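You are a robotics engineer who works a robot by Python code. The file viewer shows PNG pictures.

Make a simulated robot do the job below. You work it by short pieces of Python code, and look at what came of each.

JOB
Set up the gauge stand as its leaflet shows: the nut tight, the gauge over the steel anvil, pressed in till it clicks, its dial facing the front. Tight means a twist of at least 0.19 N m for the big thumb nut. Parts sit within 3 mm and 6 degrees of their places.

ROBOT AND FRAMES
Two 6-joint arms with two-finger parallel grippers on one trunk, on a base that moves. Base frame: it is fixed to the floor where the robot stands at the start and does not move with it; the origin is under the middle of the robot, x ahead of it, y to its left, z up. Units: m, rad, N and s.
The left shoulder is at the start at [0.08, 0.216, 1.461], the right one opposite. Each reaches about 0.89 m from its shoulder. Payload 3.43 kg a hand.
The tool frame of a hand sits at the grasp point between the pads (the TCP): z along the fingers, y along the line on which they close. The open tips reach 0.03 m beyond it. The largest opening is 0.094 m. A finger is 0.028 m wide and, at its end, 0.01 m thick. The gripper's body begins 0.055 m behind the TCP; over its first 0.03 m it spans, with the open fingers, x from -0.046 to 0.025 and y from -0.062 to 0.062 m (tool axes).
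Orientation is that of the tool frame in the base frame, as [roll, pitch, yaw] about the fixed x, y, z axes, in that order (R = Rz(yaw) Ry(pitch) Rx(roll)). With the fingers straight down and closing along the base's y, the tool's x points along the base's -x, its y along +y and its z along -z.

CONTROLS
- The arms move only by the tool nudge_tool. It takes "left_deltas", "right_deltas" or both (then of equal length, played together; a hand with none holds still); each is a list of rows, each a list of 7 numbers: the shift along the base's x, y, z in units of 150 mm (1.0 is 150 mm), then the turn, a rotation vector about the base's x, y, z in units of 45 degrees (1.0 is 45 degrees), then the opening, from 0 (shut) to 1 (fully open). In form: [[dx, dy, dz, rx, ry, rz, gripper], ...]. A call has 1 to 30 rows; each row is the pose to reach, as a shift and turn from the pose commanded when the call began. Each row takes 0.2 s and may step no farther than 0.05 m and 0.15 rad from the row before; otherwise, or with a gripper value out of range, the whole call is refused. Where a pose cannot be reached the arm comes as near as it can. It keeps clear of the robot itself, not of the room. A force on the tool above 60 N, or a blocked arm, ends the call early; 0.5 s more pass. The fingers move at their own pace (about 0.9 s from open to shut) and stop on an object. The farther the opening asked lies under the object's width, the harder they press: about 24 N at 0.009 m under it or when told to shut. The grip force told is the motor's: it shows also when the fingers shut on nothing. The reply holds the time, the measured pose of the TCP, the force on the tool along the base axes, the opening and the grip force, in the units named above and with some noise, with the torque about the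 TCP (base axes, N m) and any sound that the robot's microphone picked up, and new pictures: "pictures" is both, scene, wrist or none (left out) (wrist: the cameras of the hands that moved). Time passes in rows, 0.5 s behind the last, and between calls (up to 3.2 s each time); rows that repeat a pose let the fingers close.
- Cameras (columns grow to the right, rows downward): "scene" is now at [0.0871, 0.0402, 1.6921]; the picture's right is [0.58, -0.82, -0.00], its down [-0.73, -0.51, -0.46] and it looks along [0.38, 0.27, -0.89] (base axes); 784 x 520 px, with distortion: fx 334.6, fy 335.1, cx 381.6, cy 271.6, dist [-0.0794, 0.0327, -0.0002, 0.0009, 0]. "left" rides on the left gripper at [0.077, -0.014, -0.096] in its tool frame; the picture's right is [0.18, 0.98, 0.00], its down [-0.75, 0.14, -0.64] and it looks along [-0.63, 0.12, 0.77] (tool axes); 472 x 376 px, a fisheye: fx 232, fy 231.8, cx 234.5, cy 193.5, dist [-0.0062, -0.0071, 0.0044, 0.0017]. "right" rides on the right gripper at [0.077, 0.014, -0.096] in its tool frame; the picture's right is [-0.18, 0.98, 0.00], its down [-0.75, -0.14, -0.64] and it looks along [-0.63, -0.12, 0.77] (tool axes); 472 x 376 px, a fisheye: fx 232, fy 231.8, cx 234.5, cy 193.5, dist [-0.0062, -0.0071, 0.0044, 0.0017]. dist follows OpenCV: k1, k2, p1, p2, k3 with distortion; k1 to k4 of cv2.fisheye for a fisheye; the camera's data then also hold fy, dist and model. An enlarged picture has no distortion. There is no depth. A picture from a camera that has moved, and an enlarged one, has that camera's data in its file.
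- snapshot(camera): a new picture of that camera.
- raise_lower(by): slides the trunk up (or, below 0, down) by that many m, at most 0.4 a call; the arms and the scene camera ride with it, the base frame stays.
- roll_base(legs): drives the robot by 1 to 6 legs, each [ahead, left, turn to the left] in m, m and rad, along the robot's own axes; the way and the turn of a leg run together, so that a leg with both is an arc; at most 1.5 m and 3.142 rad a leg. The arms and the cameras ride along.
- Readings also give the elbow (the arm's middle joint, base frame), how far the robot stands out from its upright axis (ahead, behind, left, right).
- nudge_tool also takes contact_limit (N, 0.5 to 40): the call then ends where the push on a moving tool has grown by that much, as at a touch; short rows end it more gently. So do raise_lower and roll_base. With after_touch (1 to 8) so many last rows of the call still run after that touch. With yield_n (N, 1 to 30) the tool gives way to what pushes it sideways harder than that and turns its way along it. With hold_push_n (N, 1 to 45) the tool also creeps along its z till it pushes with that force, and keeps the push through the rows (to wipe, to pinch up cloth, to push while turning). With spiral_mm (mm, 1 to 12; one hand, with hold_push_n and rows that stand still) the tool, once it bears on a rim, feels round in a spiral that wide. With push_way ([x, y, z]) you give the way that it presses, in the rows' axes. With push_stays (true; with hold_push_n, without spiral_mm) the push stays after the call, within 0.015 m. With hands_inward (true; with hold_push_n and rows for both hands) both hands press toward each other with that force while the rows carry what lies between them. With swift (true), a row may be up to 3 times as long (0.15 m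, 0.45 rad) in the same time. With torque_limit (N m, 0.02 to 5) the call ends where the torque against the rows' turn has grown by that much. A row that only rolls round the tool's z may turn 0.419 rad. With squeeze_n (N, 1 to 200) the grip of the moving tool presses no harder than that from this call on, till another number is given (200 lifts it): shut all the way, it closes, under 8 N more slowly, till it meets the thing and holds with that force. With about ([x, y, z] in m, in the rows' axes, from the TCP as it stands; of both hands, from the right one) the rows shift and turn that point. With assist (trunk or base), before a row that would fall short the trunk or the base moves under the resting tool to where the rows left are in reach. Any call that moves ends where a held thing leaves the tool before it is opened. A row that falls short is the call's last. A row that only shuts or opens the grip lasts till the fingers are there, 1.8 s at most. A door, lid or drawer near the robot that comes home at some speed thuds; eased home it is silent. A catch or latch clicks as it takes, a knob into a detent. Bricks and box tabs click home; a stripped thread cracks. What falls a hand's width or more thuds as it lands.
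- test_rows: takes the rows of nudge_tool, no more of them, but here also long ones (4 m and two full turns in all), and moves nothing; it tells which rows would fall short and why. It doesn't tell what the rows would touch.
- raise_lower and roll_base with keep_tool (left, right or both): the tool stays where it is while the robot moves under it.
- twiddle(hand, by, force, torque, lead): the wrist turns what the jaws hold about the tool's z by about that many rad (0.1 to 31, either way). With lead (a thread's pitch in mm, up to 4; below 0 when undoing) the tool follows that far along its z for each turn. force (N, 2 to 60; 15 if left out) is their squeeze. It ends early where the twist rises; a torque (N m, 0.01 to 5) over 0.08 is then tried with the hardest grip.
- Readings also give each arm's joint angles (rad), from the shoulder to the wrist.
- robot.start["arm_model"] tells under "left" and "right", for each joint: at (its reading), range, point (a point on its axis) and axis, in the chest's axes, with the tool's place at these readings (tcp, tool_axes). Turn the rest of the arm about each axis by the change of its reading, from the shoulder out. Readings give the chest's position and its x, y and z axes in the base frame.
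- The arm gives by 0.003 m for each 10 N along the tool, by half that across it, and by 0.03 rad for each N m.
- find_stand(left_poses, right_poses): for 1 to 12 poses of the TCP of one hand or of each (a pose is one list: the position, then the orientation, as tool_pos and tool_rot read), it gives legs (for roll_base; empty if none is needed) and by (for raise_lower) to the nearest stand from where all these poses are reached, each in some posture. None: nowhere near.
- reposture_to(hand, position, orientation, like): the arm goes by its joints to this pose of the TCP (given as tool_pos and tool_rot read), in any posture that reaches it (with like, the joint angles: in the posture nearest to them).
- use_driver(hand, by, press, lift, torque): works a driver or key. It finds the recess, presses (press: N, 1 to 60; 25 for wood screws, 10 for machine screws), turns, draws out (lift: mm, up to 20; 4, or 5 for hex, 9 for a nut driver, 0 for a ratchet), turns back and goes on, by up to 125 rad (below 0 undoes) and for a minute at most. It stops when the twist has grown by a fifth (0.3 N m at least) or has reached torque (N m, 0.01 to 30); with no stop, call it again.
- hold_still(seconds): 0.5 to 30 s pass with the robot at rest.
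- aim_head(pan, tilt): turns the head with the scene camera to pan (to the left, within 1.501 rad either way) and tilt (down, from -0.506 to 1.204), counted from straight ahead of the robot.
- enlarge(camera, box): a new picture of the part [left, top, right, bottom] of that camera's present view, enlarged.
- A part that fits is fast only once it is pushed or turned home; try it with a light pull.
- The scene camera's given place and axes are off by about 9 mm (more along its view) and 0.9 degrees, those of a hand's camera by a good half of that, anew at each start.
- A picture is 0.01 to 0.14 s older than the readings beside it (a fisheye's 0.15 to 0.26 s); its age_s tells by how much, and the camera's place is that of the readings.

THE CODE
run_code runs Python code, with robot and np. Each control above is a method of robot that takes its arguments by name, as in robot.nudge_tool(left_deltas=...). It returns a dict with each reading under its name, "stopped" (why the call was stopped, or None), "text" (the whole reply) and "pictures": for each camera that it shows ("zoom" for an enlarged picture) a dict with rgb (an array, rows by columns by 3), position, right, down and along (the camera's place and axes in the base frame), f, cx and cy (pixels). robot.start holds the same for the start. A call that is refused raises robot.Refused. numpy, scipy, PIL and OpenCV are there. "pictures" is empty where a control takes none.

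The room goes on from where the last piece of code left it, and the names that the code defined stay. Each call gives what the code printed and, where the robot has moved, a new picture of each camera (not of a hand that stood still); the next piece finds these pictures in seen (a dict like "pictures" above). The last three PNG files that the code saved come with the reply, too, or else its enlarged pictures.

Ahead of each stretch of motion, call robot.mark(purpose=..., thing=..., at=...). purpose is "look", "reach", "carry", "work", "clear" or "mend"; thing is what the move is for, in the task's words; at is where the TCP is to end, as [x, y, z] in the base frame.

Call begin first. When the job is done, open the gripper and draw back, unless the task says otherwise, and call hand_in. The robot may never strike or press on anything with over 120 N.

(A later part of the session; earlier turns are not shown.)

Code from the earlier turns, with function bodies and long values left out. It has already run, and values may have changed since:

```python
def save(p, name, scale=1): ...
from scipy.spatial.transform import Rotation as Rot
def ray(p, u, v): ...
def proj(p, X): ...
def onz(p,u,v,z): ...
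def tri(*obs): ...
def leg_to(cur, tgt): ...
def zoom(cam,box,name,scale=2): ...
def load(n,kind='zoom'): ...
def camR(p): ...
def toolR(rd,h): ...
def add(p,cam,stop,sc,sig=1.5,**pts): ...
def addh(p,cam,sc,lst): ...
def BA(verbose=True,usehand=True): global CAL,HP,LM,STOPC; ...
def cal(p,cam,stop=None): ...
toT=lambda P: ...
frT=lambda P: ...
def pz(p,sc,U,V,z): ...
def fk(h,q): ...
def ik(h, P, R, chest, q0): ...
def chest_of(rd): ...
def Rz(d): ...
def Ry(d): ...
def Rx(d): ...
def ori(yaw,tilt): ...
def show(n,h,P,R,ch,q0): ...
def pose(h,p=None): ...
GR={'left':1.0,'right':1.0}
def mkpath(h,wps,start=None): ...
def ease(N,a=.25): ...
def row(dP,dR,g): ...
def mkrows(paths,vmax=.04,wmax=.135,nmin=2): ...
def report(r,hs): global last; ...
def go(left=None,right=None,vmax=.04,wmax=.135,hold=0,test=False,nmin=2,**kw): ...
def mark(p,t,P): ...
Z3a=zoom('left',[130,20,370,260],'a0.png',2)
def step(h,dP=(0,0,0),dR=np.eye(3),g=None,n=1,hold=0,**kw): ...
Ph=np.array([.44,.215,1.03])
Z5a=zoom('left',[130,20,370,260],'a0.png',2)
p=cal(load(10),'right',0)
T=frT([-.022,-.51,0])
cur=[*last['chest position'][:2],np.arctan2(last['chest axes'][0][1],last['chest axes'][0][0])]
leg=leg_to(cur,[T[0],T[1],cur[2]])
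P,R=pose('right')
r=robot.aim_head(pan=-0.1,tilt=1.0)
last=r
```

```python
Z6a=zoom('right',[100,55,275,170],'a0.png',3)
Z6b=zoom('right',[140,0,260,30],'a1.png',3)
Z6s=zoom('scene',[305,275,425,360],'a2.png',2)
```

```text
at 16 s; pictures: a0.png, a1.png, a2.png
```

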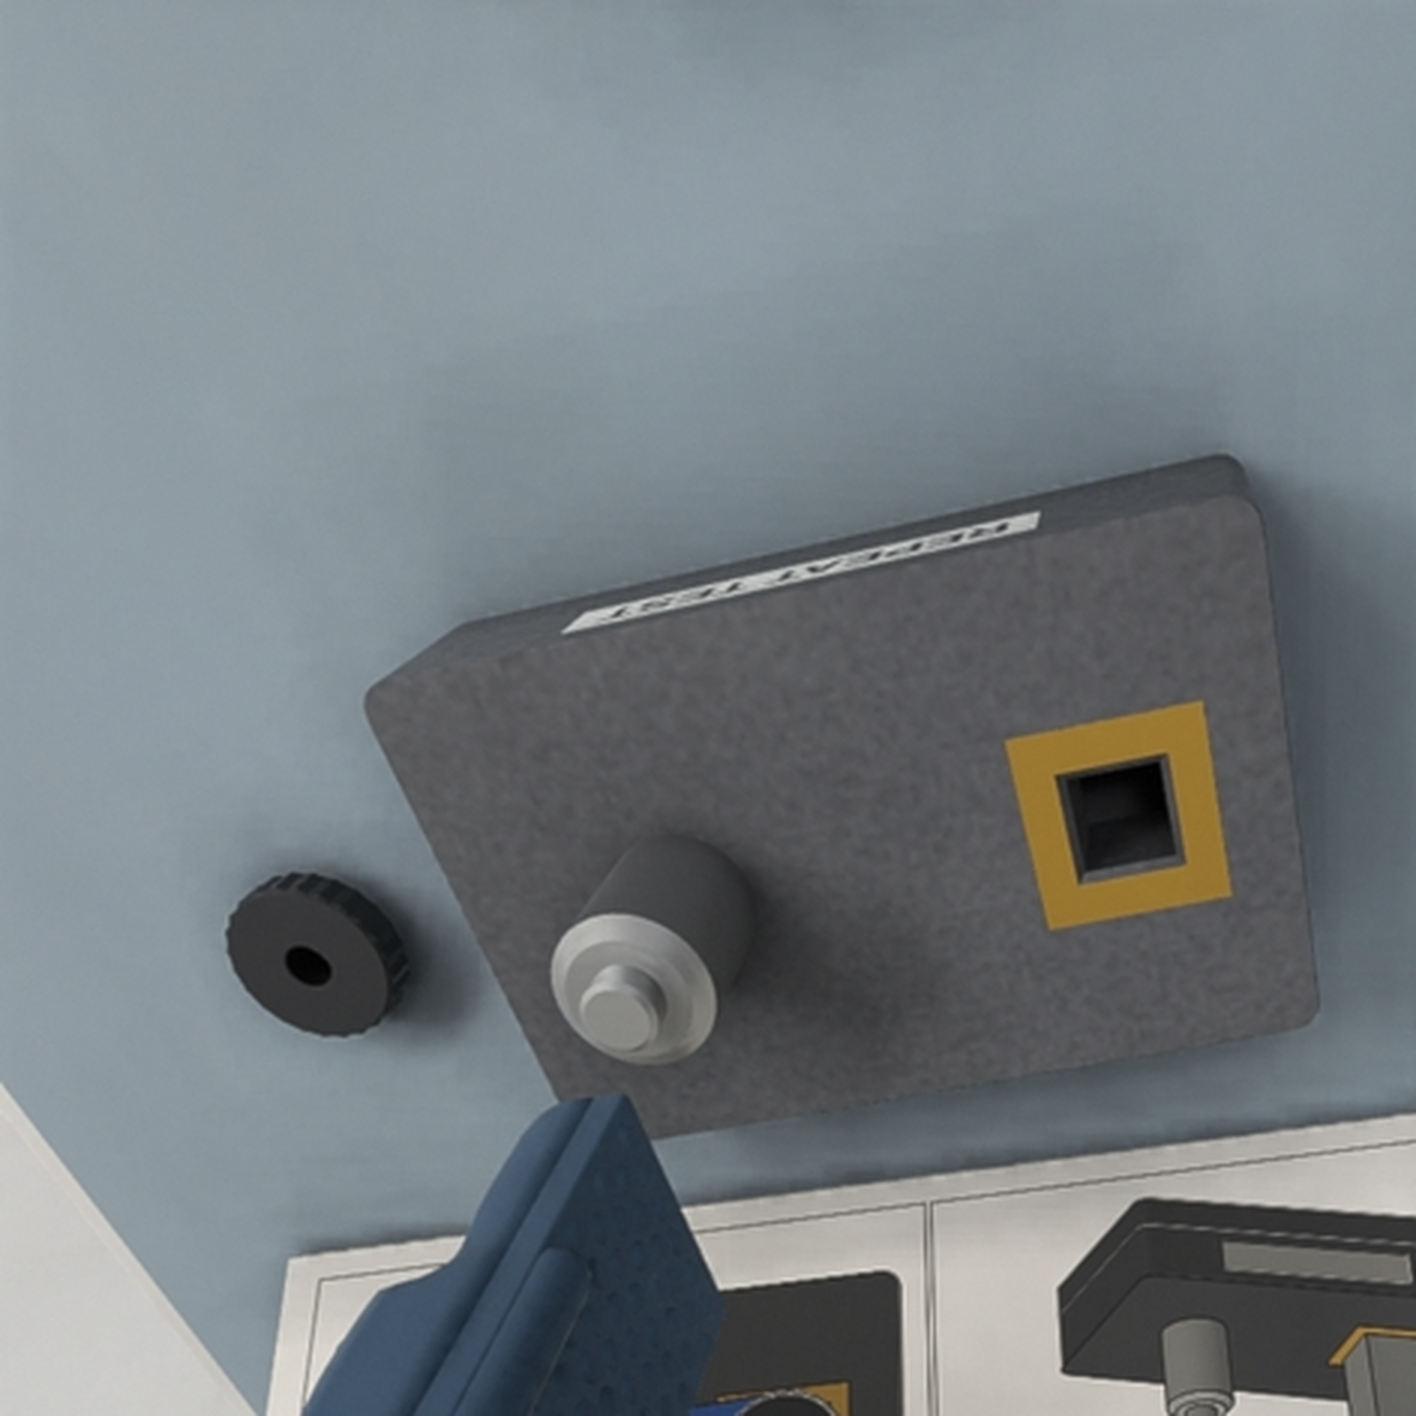

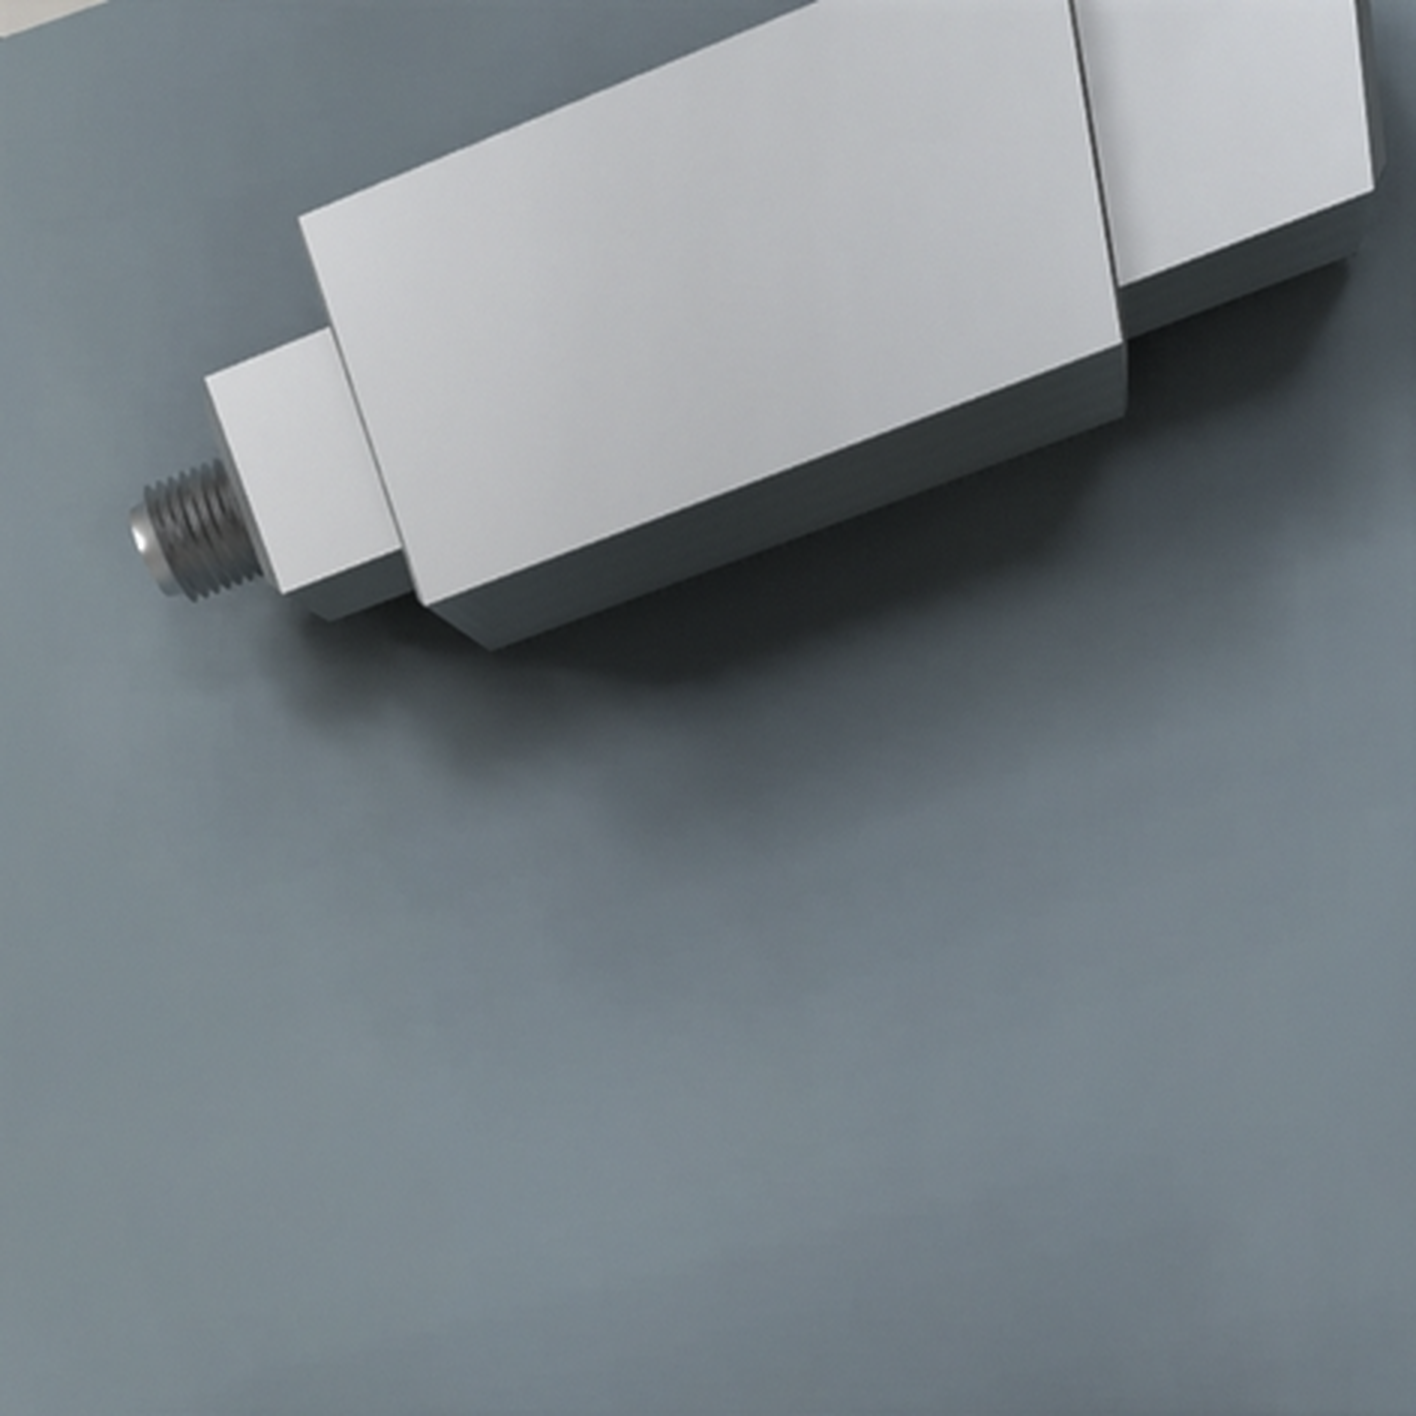

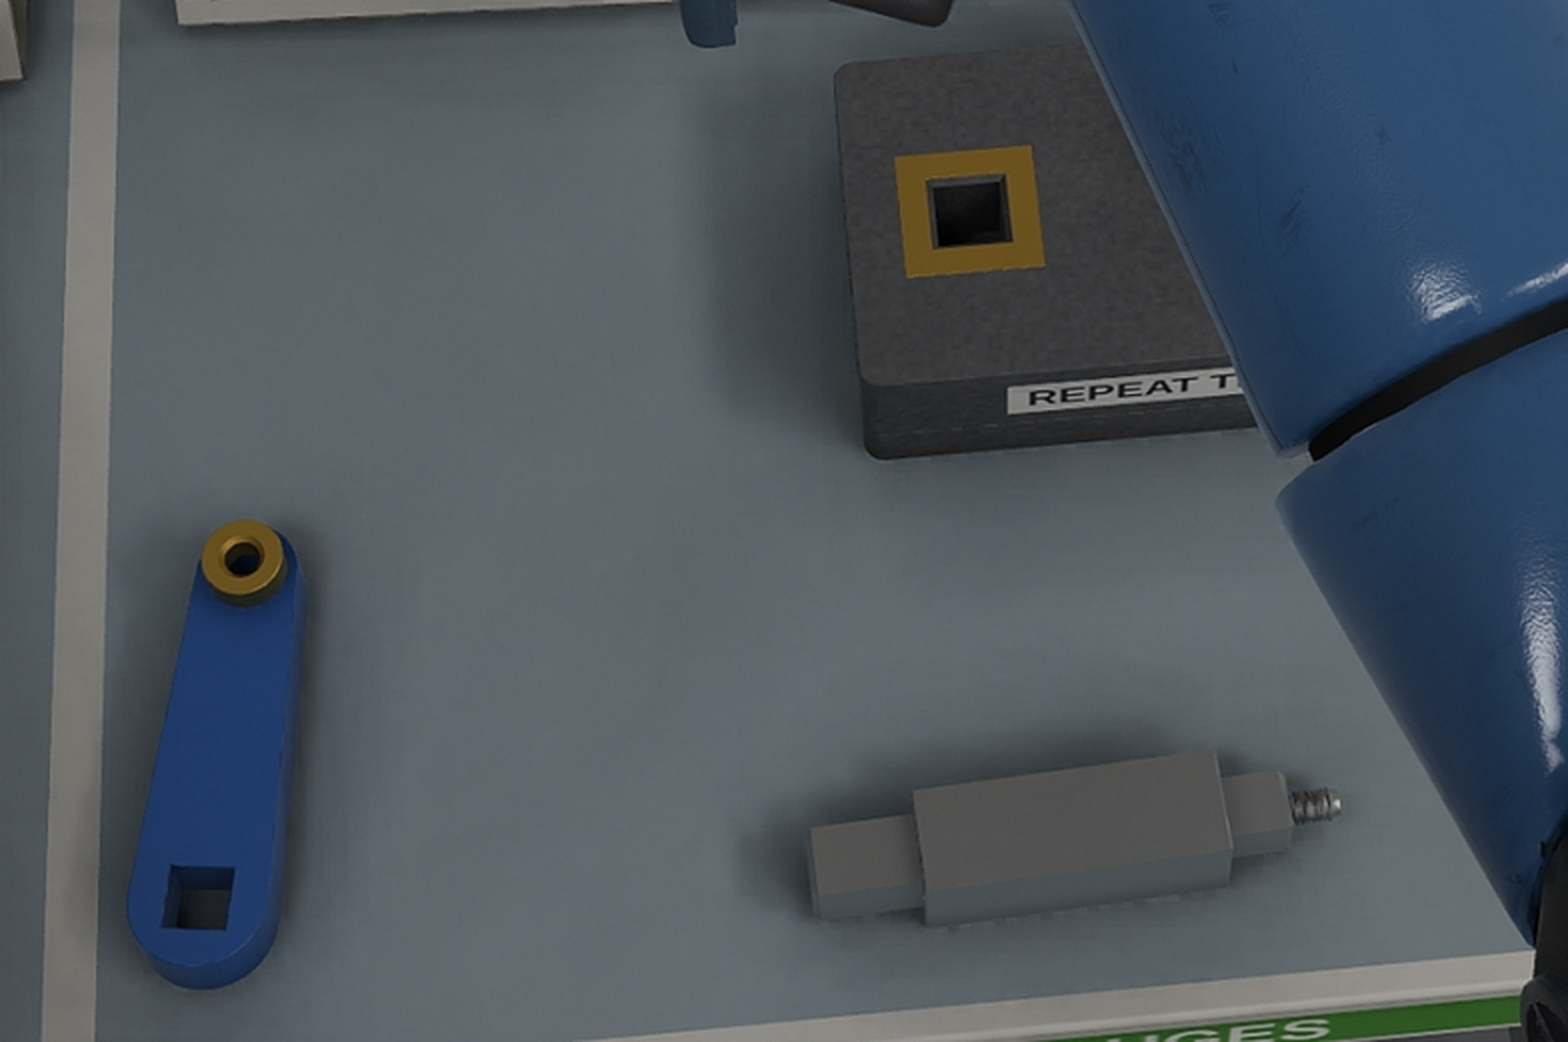

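```python
Z6c=zoom('right',[205,85,262,135],'a0.png',2)
Z6d=zoom('right',[330,0,450,170],'a1.png',2.5)
Z6t=zoom('scene',[355,325,420,362],'a2.png',2)
```

```text
at 16 s; pictures: a0.png, a1.png, a2.png
```

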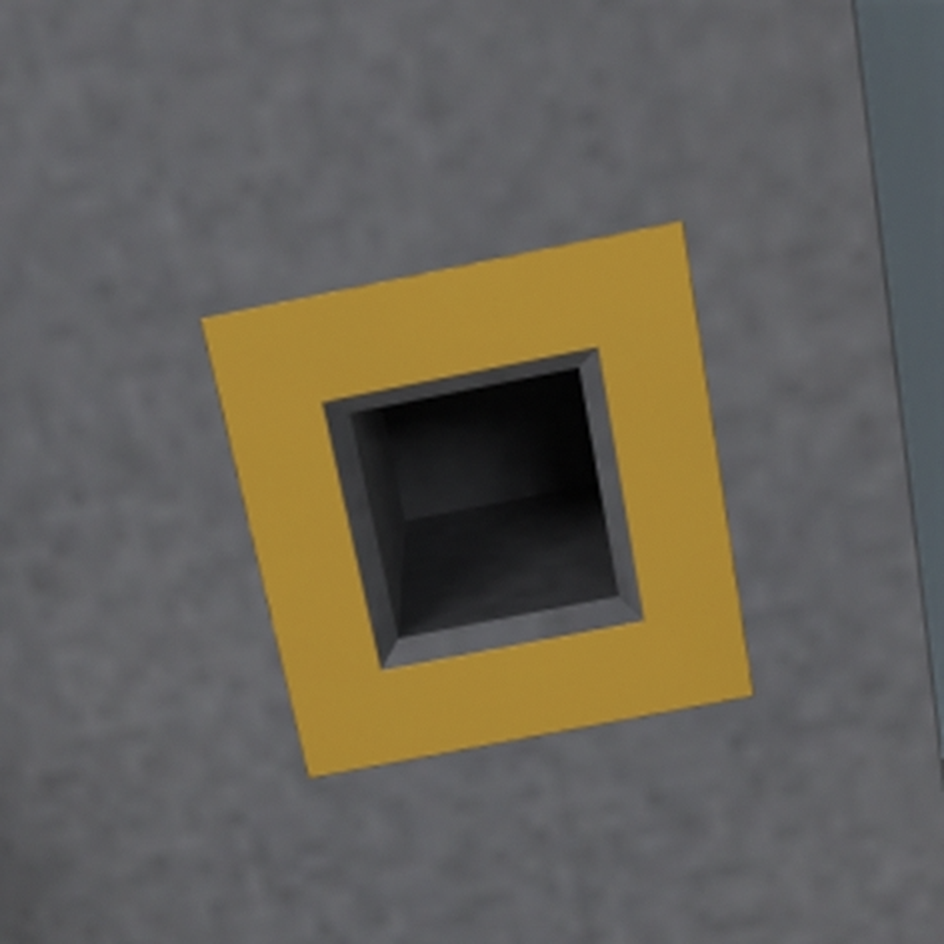

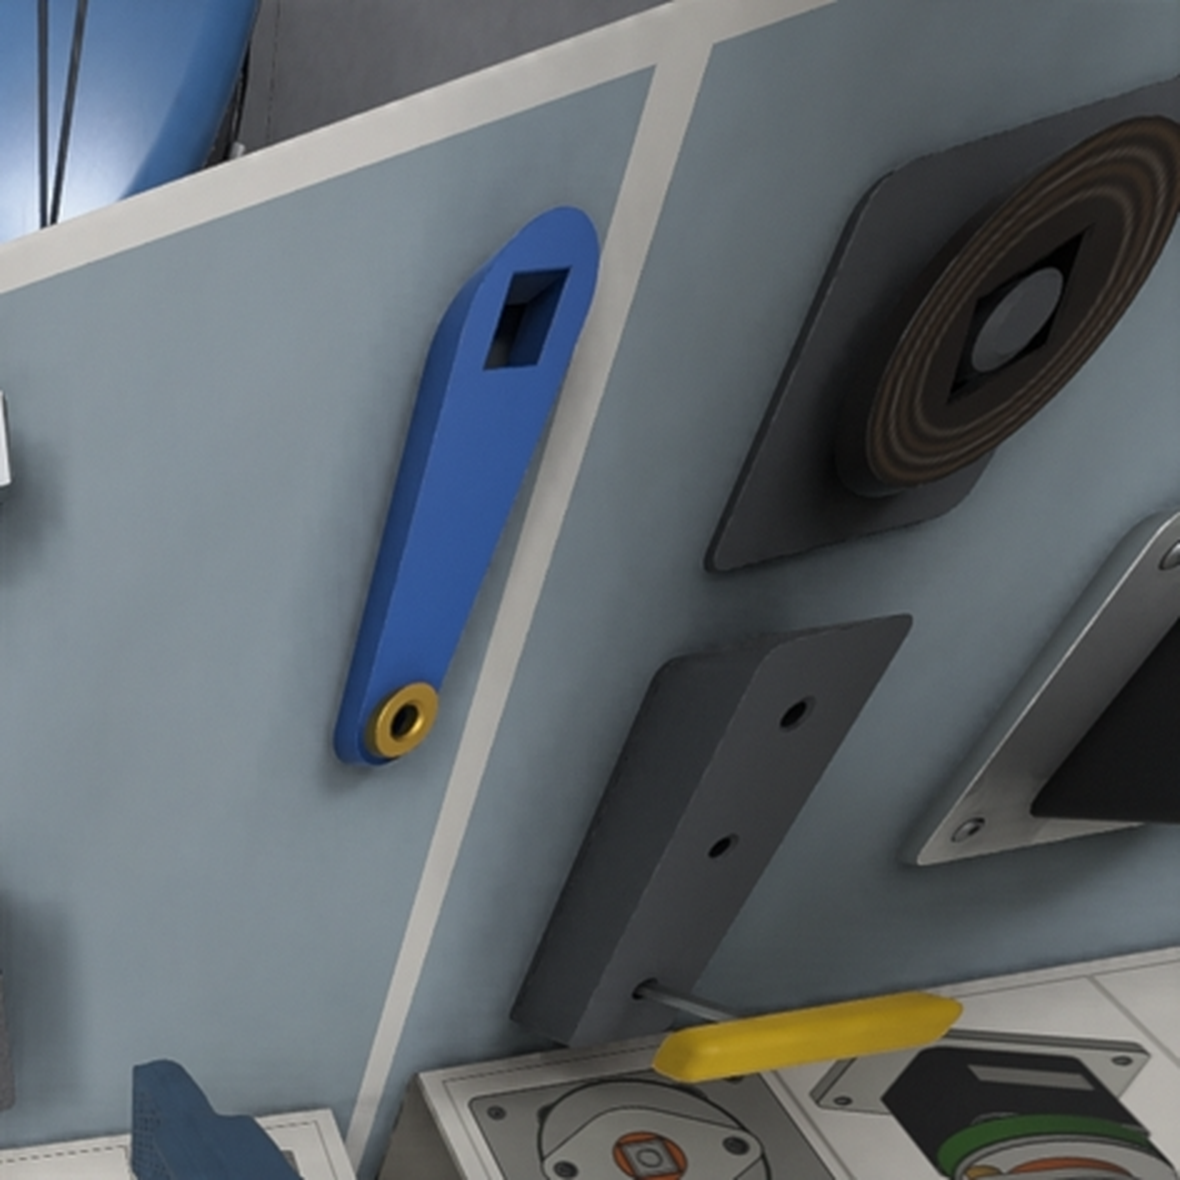

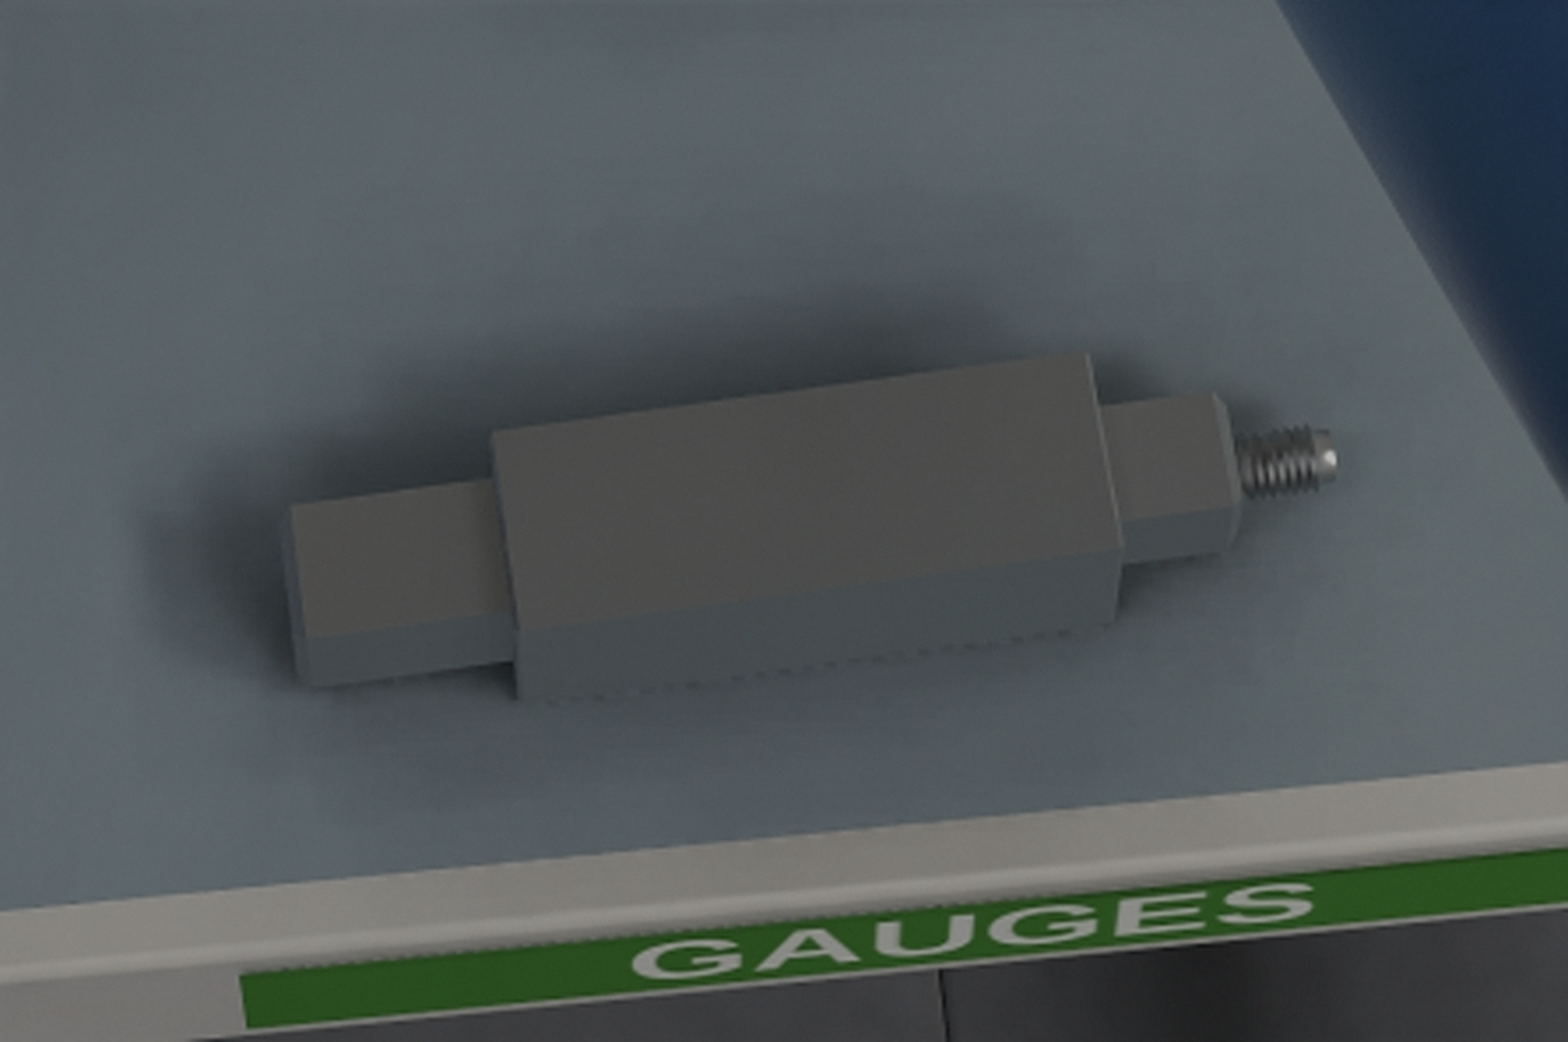

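```python
add(Z6a,'right',6,3,anvil=(618,1018),nut=(307,965),lGBR=(289,1259))
add(Z6c,'right',6,2,yFL=(683,221),yFR=(201,319),yBR=(309,777),yBL=(753,694))
add(Z6d,'right',6,2.5,matGFL=(655,65),matMFR=(714,43),aFR=(513,272),aFL=(571,266),aBL=(537,366),aBR=(483,370),bush=(404,720),h1=(796,712),h2=(722,845),mBR=(970,830),lGBL=(331,1110),pic=(650,1158))
add(Z6s,'scene',6,2,yFL=(906,279),yFR=(1046,267),yBR=(1031,145),yBL=(894,156),aFL=(162,928),aFR=(227,931),aBR=(236,868),aBL=(171,864),bush=(242,557),lGBL=(179,26))
add(Z6t,'scene',6,2,cBL=(495,432),cFL=(519,629),cBR=(1087,353),cFR=(1117,546),fBL=(291,505),fFL=(305,637),tBR=(1213,392),tFR=(1231,505),cFLb=(518,700),cFRb=(1113,619))
add(Z6b,'right',6,3,cFR=(300,217),cBR=(428,604),cBL=(1121,343),fBL=(1374,188),tFR=(206,378),tBR=(284,593))
add(load(10),'right',0,2,cFL=(368,474),cBL=(446,507),cFLb=(352,427),cFR=(233,664),cBR=(313,686),fFL=(437,392))
BA(verbose=False)
zt=LM['matMFL'][2]; print(zt)
for n in LM:
    if n[0] in 'ycfta' or n in('nut','bush'): print(n,toT(LM[n]))
zb=np.mean([LM[k][2] for k in('yFL','yFR','yBL','yBR')])
p=cal(Z6c,'right',6)
for U,V in [(598,348),(322,402),(384,669),(644,619)]: print('rim',toT(pz(p,2,U,V,zb)))
for U,V in [(579,368),(351,413),(399,636),(618,596)]: print('bore',toT(pz(p,2,U,V,zb-.0015)))
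p=cal(Z6t,'scene',6); zc=LM['cFL'][2]-.012
for n,(U,V) in dict(studtip=(1337,455),thr_a=(1305,425),thr_b=(1315,491),thr0=(1243,433)).items(): print(n,toT(pz(p,2,U,V,zc)))
p=cal(Z6b,'right',6)
for U,V in [(148,485),(160,479),(172,474),(184,469),(196,464),(209,460),(195,601),(209,597),(224,592),(238,586)]: print(toT(pz(p,3,U,V,zc)))
p=cal(Z6a,'right',6)
for U,V in [(227,940),(389,985),(332,1037),(283,892),(285,962),(331,969)]: print('nut',np.linalg.norm(pz(p,3,U,V,LM['nut'][2])-LM['nut']))
```

```text
rms 0.6329148381089662 bad [] hand [0.5 0.8 0.9 1.3 0.2 0.3 0.  0.1 0.8 1.3 0.2 0.8 0.1 0.1 0.3 0.4]
scene [ 0.0043  0.0032 -0.0083  0.0071 -0.0048  0.0008] +- [0.0014 0.0017 0.001  0.0016 0.0014 0.001 ]
left [ 0.0016 -0.0043 -0.0062 -0.0016  0.0024  0.0053] +- [0.0002 0.0007 0.0009 0.0017 0.0013 0.001 ]
right [ 0.0012  0.0023  0.0026  0.0058 -0.0056  0.0027] +- [0.0002 0.0007 0.0009 0.0019 0.0014 0.001 ]
hp [ 0.0133  0.0301  0.0237 -0.0622  0.0213  0.0388]
0.8470125948425129
aFL [ 0.4111 -0.3643  0.8624]
aFR [ 0.4091 -0.379   0.8625]
aBR [ 0.4237 -0.381   0.8623]
aBL [ 0.4257 -0.3663  0.8624]
camscrew [0.5381 0.4357 0.8569]
bush [ 0.4969 -0.3831  0.8698]
yFL [ 0.5476 -0.5445  0.8863]
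yFR [ 0.5477 -0.5783  0.8862]
yBR [ 0.5813 -0.5781  0.8863]
yBL [ 0.5811 -0.5445  0.8866]
anvil [ 0.5643 -0.6412  0.9313]
nut [ 0.5703 -0.7313  0.8619]
cs2 [0.5382 0.3069 0.858 ]
cs3 [0.6111 0.3037 0.8661]
cBL [ 0.4242 -0.5358  0.8698]
cFL [ 0.401  -0.5366  0.8687]
cBR [ 0.4276 -0.6046  0.8699]
cFR [ 0.4035 -0.6058  0.8702]
fBL [ 0.4191 -0.5117  0.8666]
fFL [ 0.4041 -0.512   0.865 ]
tBR [ 0.4232 -0.6194  0.8648]
tFR [ 0.4093 -0.6199  0.8654]
cFLb [ 0.3999 -0.5359  0.8492]
rim [ 0.5547 -0.5516  0.8863]
rim [ 0.5547 -0.5712  0.8863]
rim [ 0.5742 -0.5709  0.8863]
rim [ 0.5741 -0.5515  0.8863]
bore [ 0.5562 -0.5532  0.8848]
bore [ 0.5563 -0.5695  0.8848]
bore [ 0.5725 -0.5694  0.8848]
bore [ 0.5726 -0.5531  0.8848]
studtip [ 0.4173 -0.6338  0.8567]
thr_a [ 0.4214 -0.6306  0.8567]
thr_b [ 0.4132 -0.6306  0.8567]
thr0 [ 0.4211 -0.6232  0.8567]
[ 0.4123 -0.6314  0.8567]
[ 0.4122 -0.63    0.8567]
[ 0.4121 -0.6287  0.8567]
[ 0.412  -0.6273  0.8567]
[ 0.412  -0.626   0.8567]
[ 0.412  -0.6246  0.8567]
[ 0.4204 -0.6307  0.8567]
[ 0.4204 -0.6291  0.8567]
[ 0.4204 -0.6275  0.8567]
[ 0.4203 -0.6259  0.8567]
nut 0.015238140526672371
nut 0.015827658517665853
nut 0.016011830757193587
nut 0.015230884783638066
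nut 0.004365959376081657
nut 0.004595798862283956
at 16 s; pictures: none, as the robot has not moved
```

```python
cd=Rz(92.6)@np.array([1.,0,0]); csh=np.array([.4124,-.5362,.8585])
Rc=ori(92.6-180,-45); Pc=csh-(.038+.012)*cd; Pc[2]=.885
pre=Pc+[0,0,.05]-.012*cd
go(right=[(pre,Rc,.5),(Pc,Rc,.5)],test=True)
mark('reach','column',Pc)
r=go(right=[(pre,Rc,.5)])
Z7a=zoom('right',[150,70,330,250],'a0.png',3)
Z7b=zoom('right',[350,90,460,250],'a1.png',2.5)
```

```text
rows 19
every row is in reach
rows 17
t 20.0 stopped: None | chest z 1.5068
right P [ 0.4141 -0.5992  0.9359] read [ 0.413  -0.5963  0.9346] F [-0.2  0.3  0.9] T [ 0.02 -0.03  0.  ] open 0.0469 grip 0.0 q [0.04, 0.03, 0.0, 1.456, 0.784, -1.567, 1.449]
  > right joints allow a turn about the tool's z of: [1.571, -4.363]
  miss mm [-1.1 -1.   0.9] deg [-0.03 -0.15  0.04]
at 20 s; pictures: scene, right, a0.png, a1.png
```

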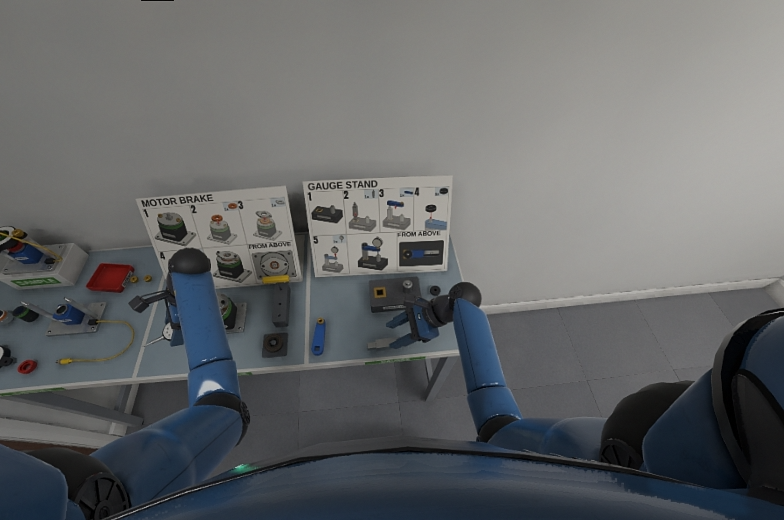

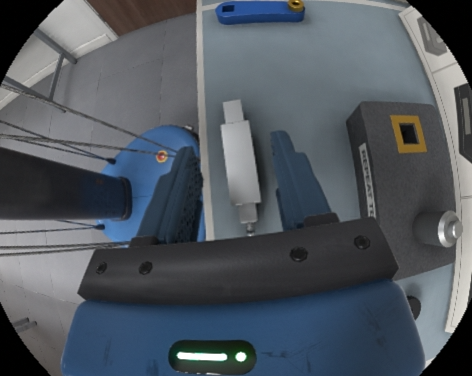

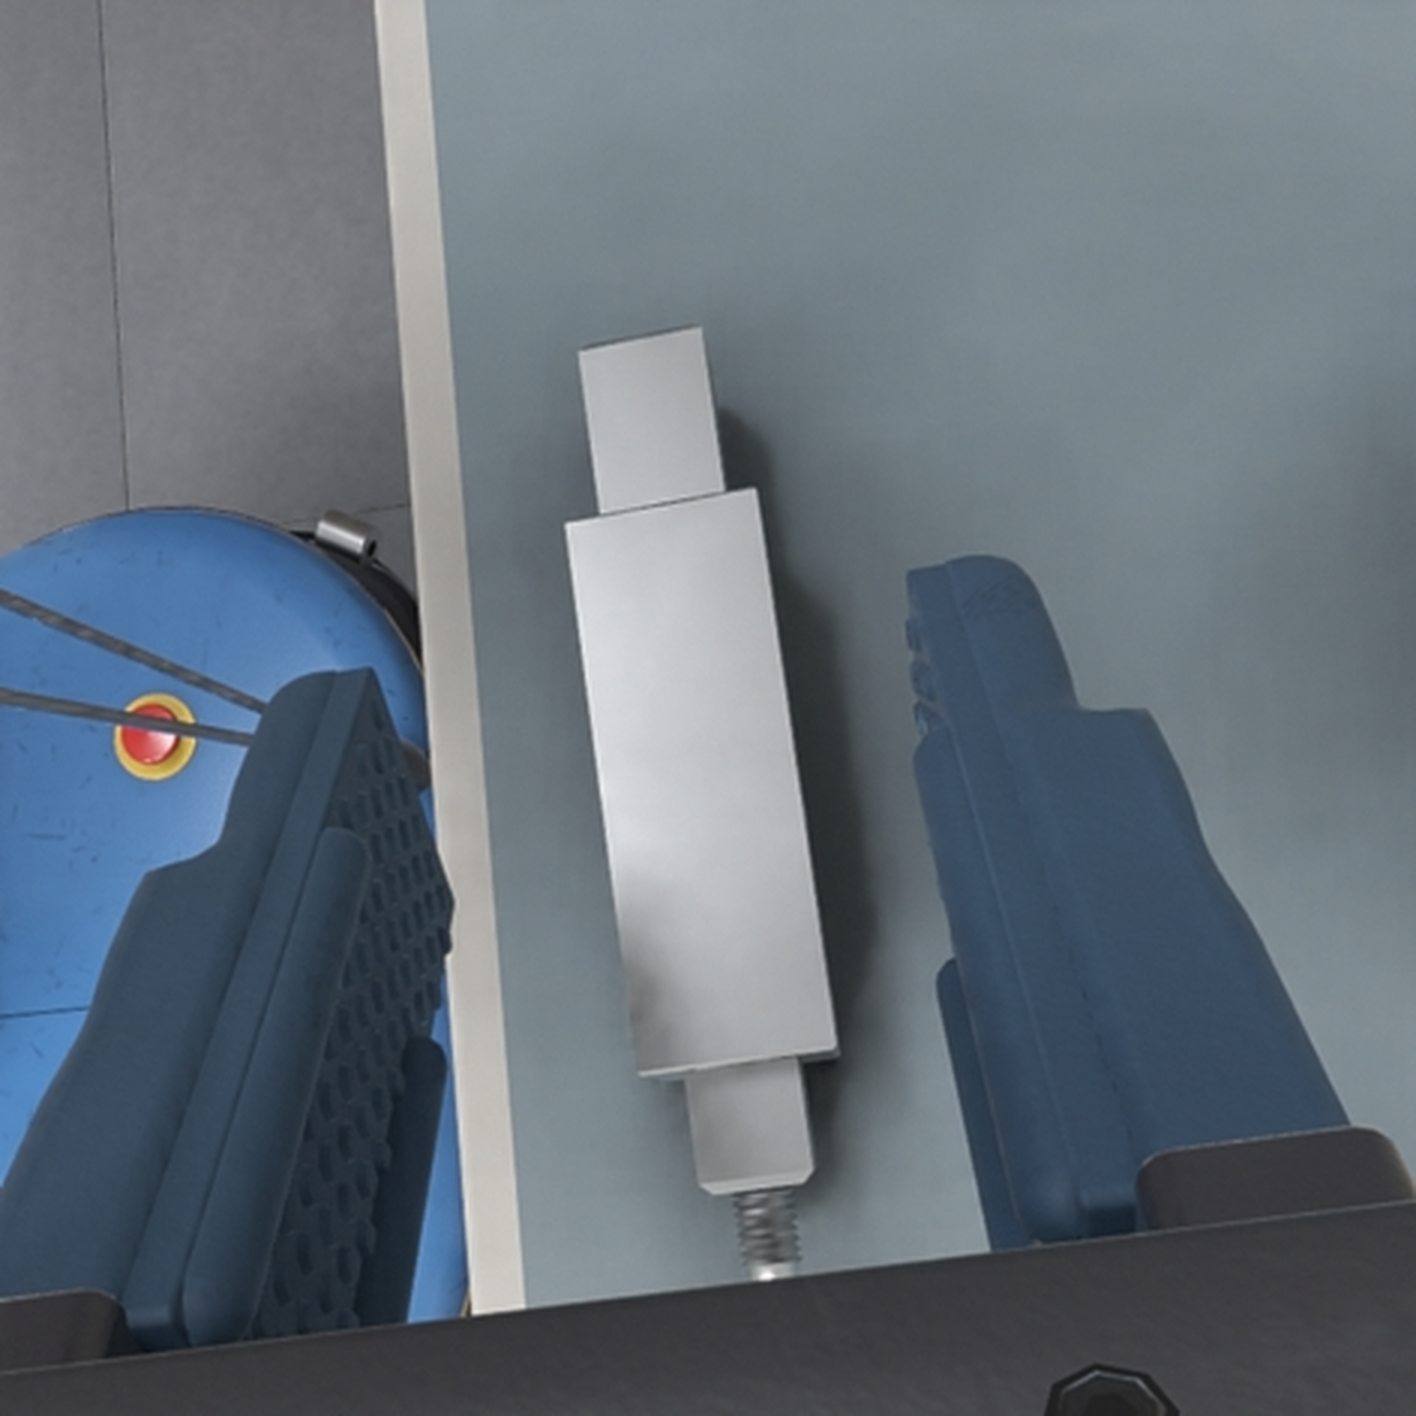

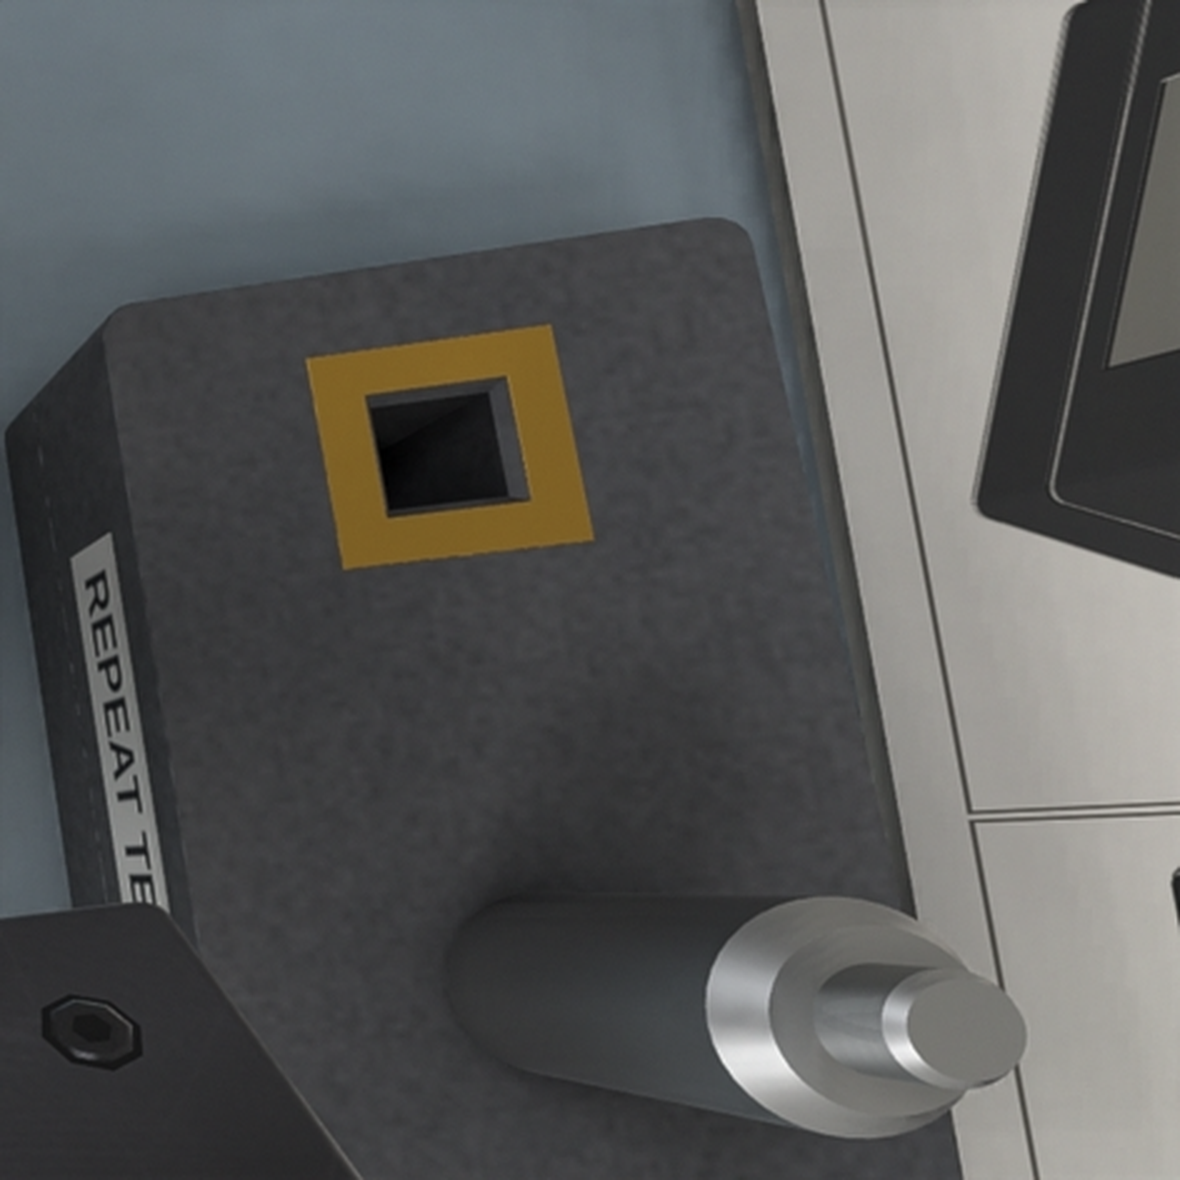

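```python
add(Z7a,'right',7,3,cFL=(565,524),cBL=(756,488),cFR=(638,1072),cBR=(836,1046),fFL=(579,351),fBL=(701,327),tFR=(700,1185),tBR=(814,1171))
add(Z7b,'right',7,2.5,yFL=(305,358),yBL=(552,323),yBR=(595,540),yFR=(343,570),anvil=(967,1029))
BA(verbose=False)
zt=LM['matMFL'][2]; print(zt)
for n in LM:
    if n[0] in 'ycft' or n in('nut','bush','anvil'): print(n,toT(LM[n]))
p=cal(Z7a,'right',7); zc=np.mean([LM[k][2] for k in('cFL','cBL','cFR','cBR')])
c4=[toT(pz(p,3,U,V,zc)) for U,V in [(565,524),(756,488),(638,1072),(836,1046)]]; print(c4)
a=(c4[0]+c4[1])/2; b=(c4[2]+c4[3])/2; print(a,b,np.degrees(np.arctan2(*(a-b)[1::-1])))
for k in STOPC: print(k,STOPC[k])
```

```text
rms 0.6532715349706496 bad [(('right', 0), 'cBL', np.float64(2.8))] hand [0.7 0.8 1.  1.1 0.3 0.3 0.  0.1 0.9 1.3 0.2 0.9 0.1 0.  0.2 0.4]
scene [ 0.0036  0.0032 -0.0088  0.0072 -0.004   0.0013] +- [0.0013 0.0016 0.0009 0.0016 0.0014 0.0009]
left [ 0.0016 -0.0039 -0.0068 -0.0018  0.002   0.0057] +- [0.0002 0.0005 0.0006 0.0017 0.0012 0.001 ]
right [ 0.0014  0.0027  0.0021  0.006  -0.007   0.003 ] +- [0.0002 0.0005 0.0006 0.0018 0.0012 0.0009]
hp [ 0.0133  0.0296  0.0234 -0.0626  0.0214  0.039 ]
0.8478185080053748
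camscrew [0.5382 0.4352 0.8577]
bush [ 0.4965 -0.3832  0.8707]
yFL [ 0.547  -0.5445  0.8874]
yFR [ 0.5471 -0.5783  0.8872]
yBR [ 0.5807 -0.5781  0.8875]
yBL [ 0.5804 -0.5445  0.8878]
anvil [ 0.5638 -0.6414  0.9323]
nut [ 0.5694 -0.7311  0.8633]
cs2 [0.5382 0.3065 0.8587]
cs3 [0.611  0.3032 0.8669]
cBL [ 0.4238 -0.5355  0.8714]
cFL [ 0.3997 -0.5363  0.871 ]
cBR [ 0.4269 -0.6046  0.8709]
cFR [ 0.403  -0.6056  0.8715]
fBL [ 0.4187 -0.5116  0.8675]
fFL [ 0.4028 -0.512   0.8671]
tBR [ 0.4227 -0.6192  0.866 ]
tFR [ 0.4087 -0.6197  0.8665]
cFLb [ 0.3992 -0.5358  0.8506]
[array([ 0.3997, -0.5365,  0.8712]), array([ 0.4238, -0.5353,  0.8712]), array([ 0.403 , -0.6055,  0.8712]), array([ 0.4269, -0.6046,  0.8712])]
[ 0.4117 -0.5359  0.8712] [ 0.4149 -0.6051  0.8712] 92.64135034618572
('scene', 1) [ 0.0001  0.0001 -0.0002 -0.0002  0.0001  0.0002]
('right', 1) [ 0.0005  0.0003 -0.0002 -0.0002  0.0001  0.0001]
('left', 1) [-0.0011 -0.0006 -0.0003  0.0002 -0.0003 -0.0001]
('scene', 0) [-0.0002 -0.      0.      0.0001 -0.0007 -0.0006]
('right', 0) [-0.0001  0.0001 -0.0003 -0.      0.0001 -0.0001]
('left', 0) [ 0.0003 -0.0003  0.      0.0002  0.0001  0.0001]
('left', 2) [-0.0005 -0.0004  0.0002  0.0001 -0.0003 -0.0002]
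('scene', 2) [ 0.0001  0.      0.     -0.0004  0.0001  0.0003]
('left', 3) [ 0.001   0.0004 -0.0002 -0.0001  0.0003  0.0002]
('left', 5) [ 0.0002 -0.      0.0002 -0.0001  0.0003  0.0003]
('right', 6) [-0.0005 -0.0003 -0.0008  0.0006 -0.0002 -0.    ]
('scene', 6) [ 0.0001 -0.0001  0.0001  0.0006  0.0004  0.0001]
('right', 7) [ 0.0008 -0.0001  0.0005  0.      0.0002  0.0002]
at 20 s; pictures: none, as the robot has not moved
```

```python
csh=np.array([.4117,-.5359,.8592])
Pc=csh-(.038+.012)*cd; Pc[2]=.8855
mark('reach','column',Pc)
r=go(right=[(Pc,Rc,.5)],vmax=.015)
Z8a=zoom('right',[150,50,330,250],'a0.png',2); P8=pose('right')
P,R=P8
if np.linalg.norm(P-Pc)<.003 and abs(r['right_force'][2])<4:
    r=step('right',g=0,hold=2)
    Z9a=zoom('right',[150,50,330,250],'a1.png',2); P9=pose('right')
```

```text
rows 5
t 21.6 stopped: None | chest z 1.5068
right P [ 0.4135 -0.586   0.8847] read [ 0.4125 -0.5831  0.8848] F [ 1.2 -0.3  0.4] T [-0.02  0.01  0.01] open 0.0469 grip 0.1 q [0.005, 0.072, 0.0, 1.239, 0.798, -1.421, 1.349]
  > right joints allow a turn about the tool's z of: [1.571, -4.363]
  miss mm [-0.4 -0.1 -0.8] deg [ 0.1   0.01 -0.  ]
t 23.0 stopped: None | chest z 1.5068
right P [ 0.4133 -0.5861  0.8854] read [ 0.4143 -0.5841  0.8863] F [0.7 0.2 3.9] T [-0.07  0.07 -0.04] open 0.0241 grip 24.1 q [0.003, 0.072, 0.0, 1.244, 0.796, -1.422, 1.356]
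  > left_mean force: [-0.04, -0.15, -1.46]
  > right_mean force: [0.09, 0.23, 2.64]
  > right joints allow a turn about the tool's z of: [1.571, -4.363]
at 23 s; pictures: scene, right, a0.png, a1.png
```

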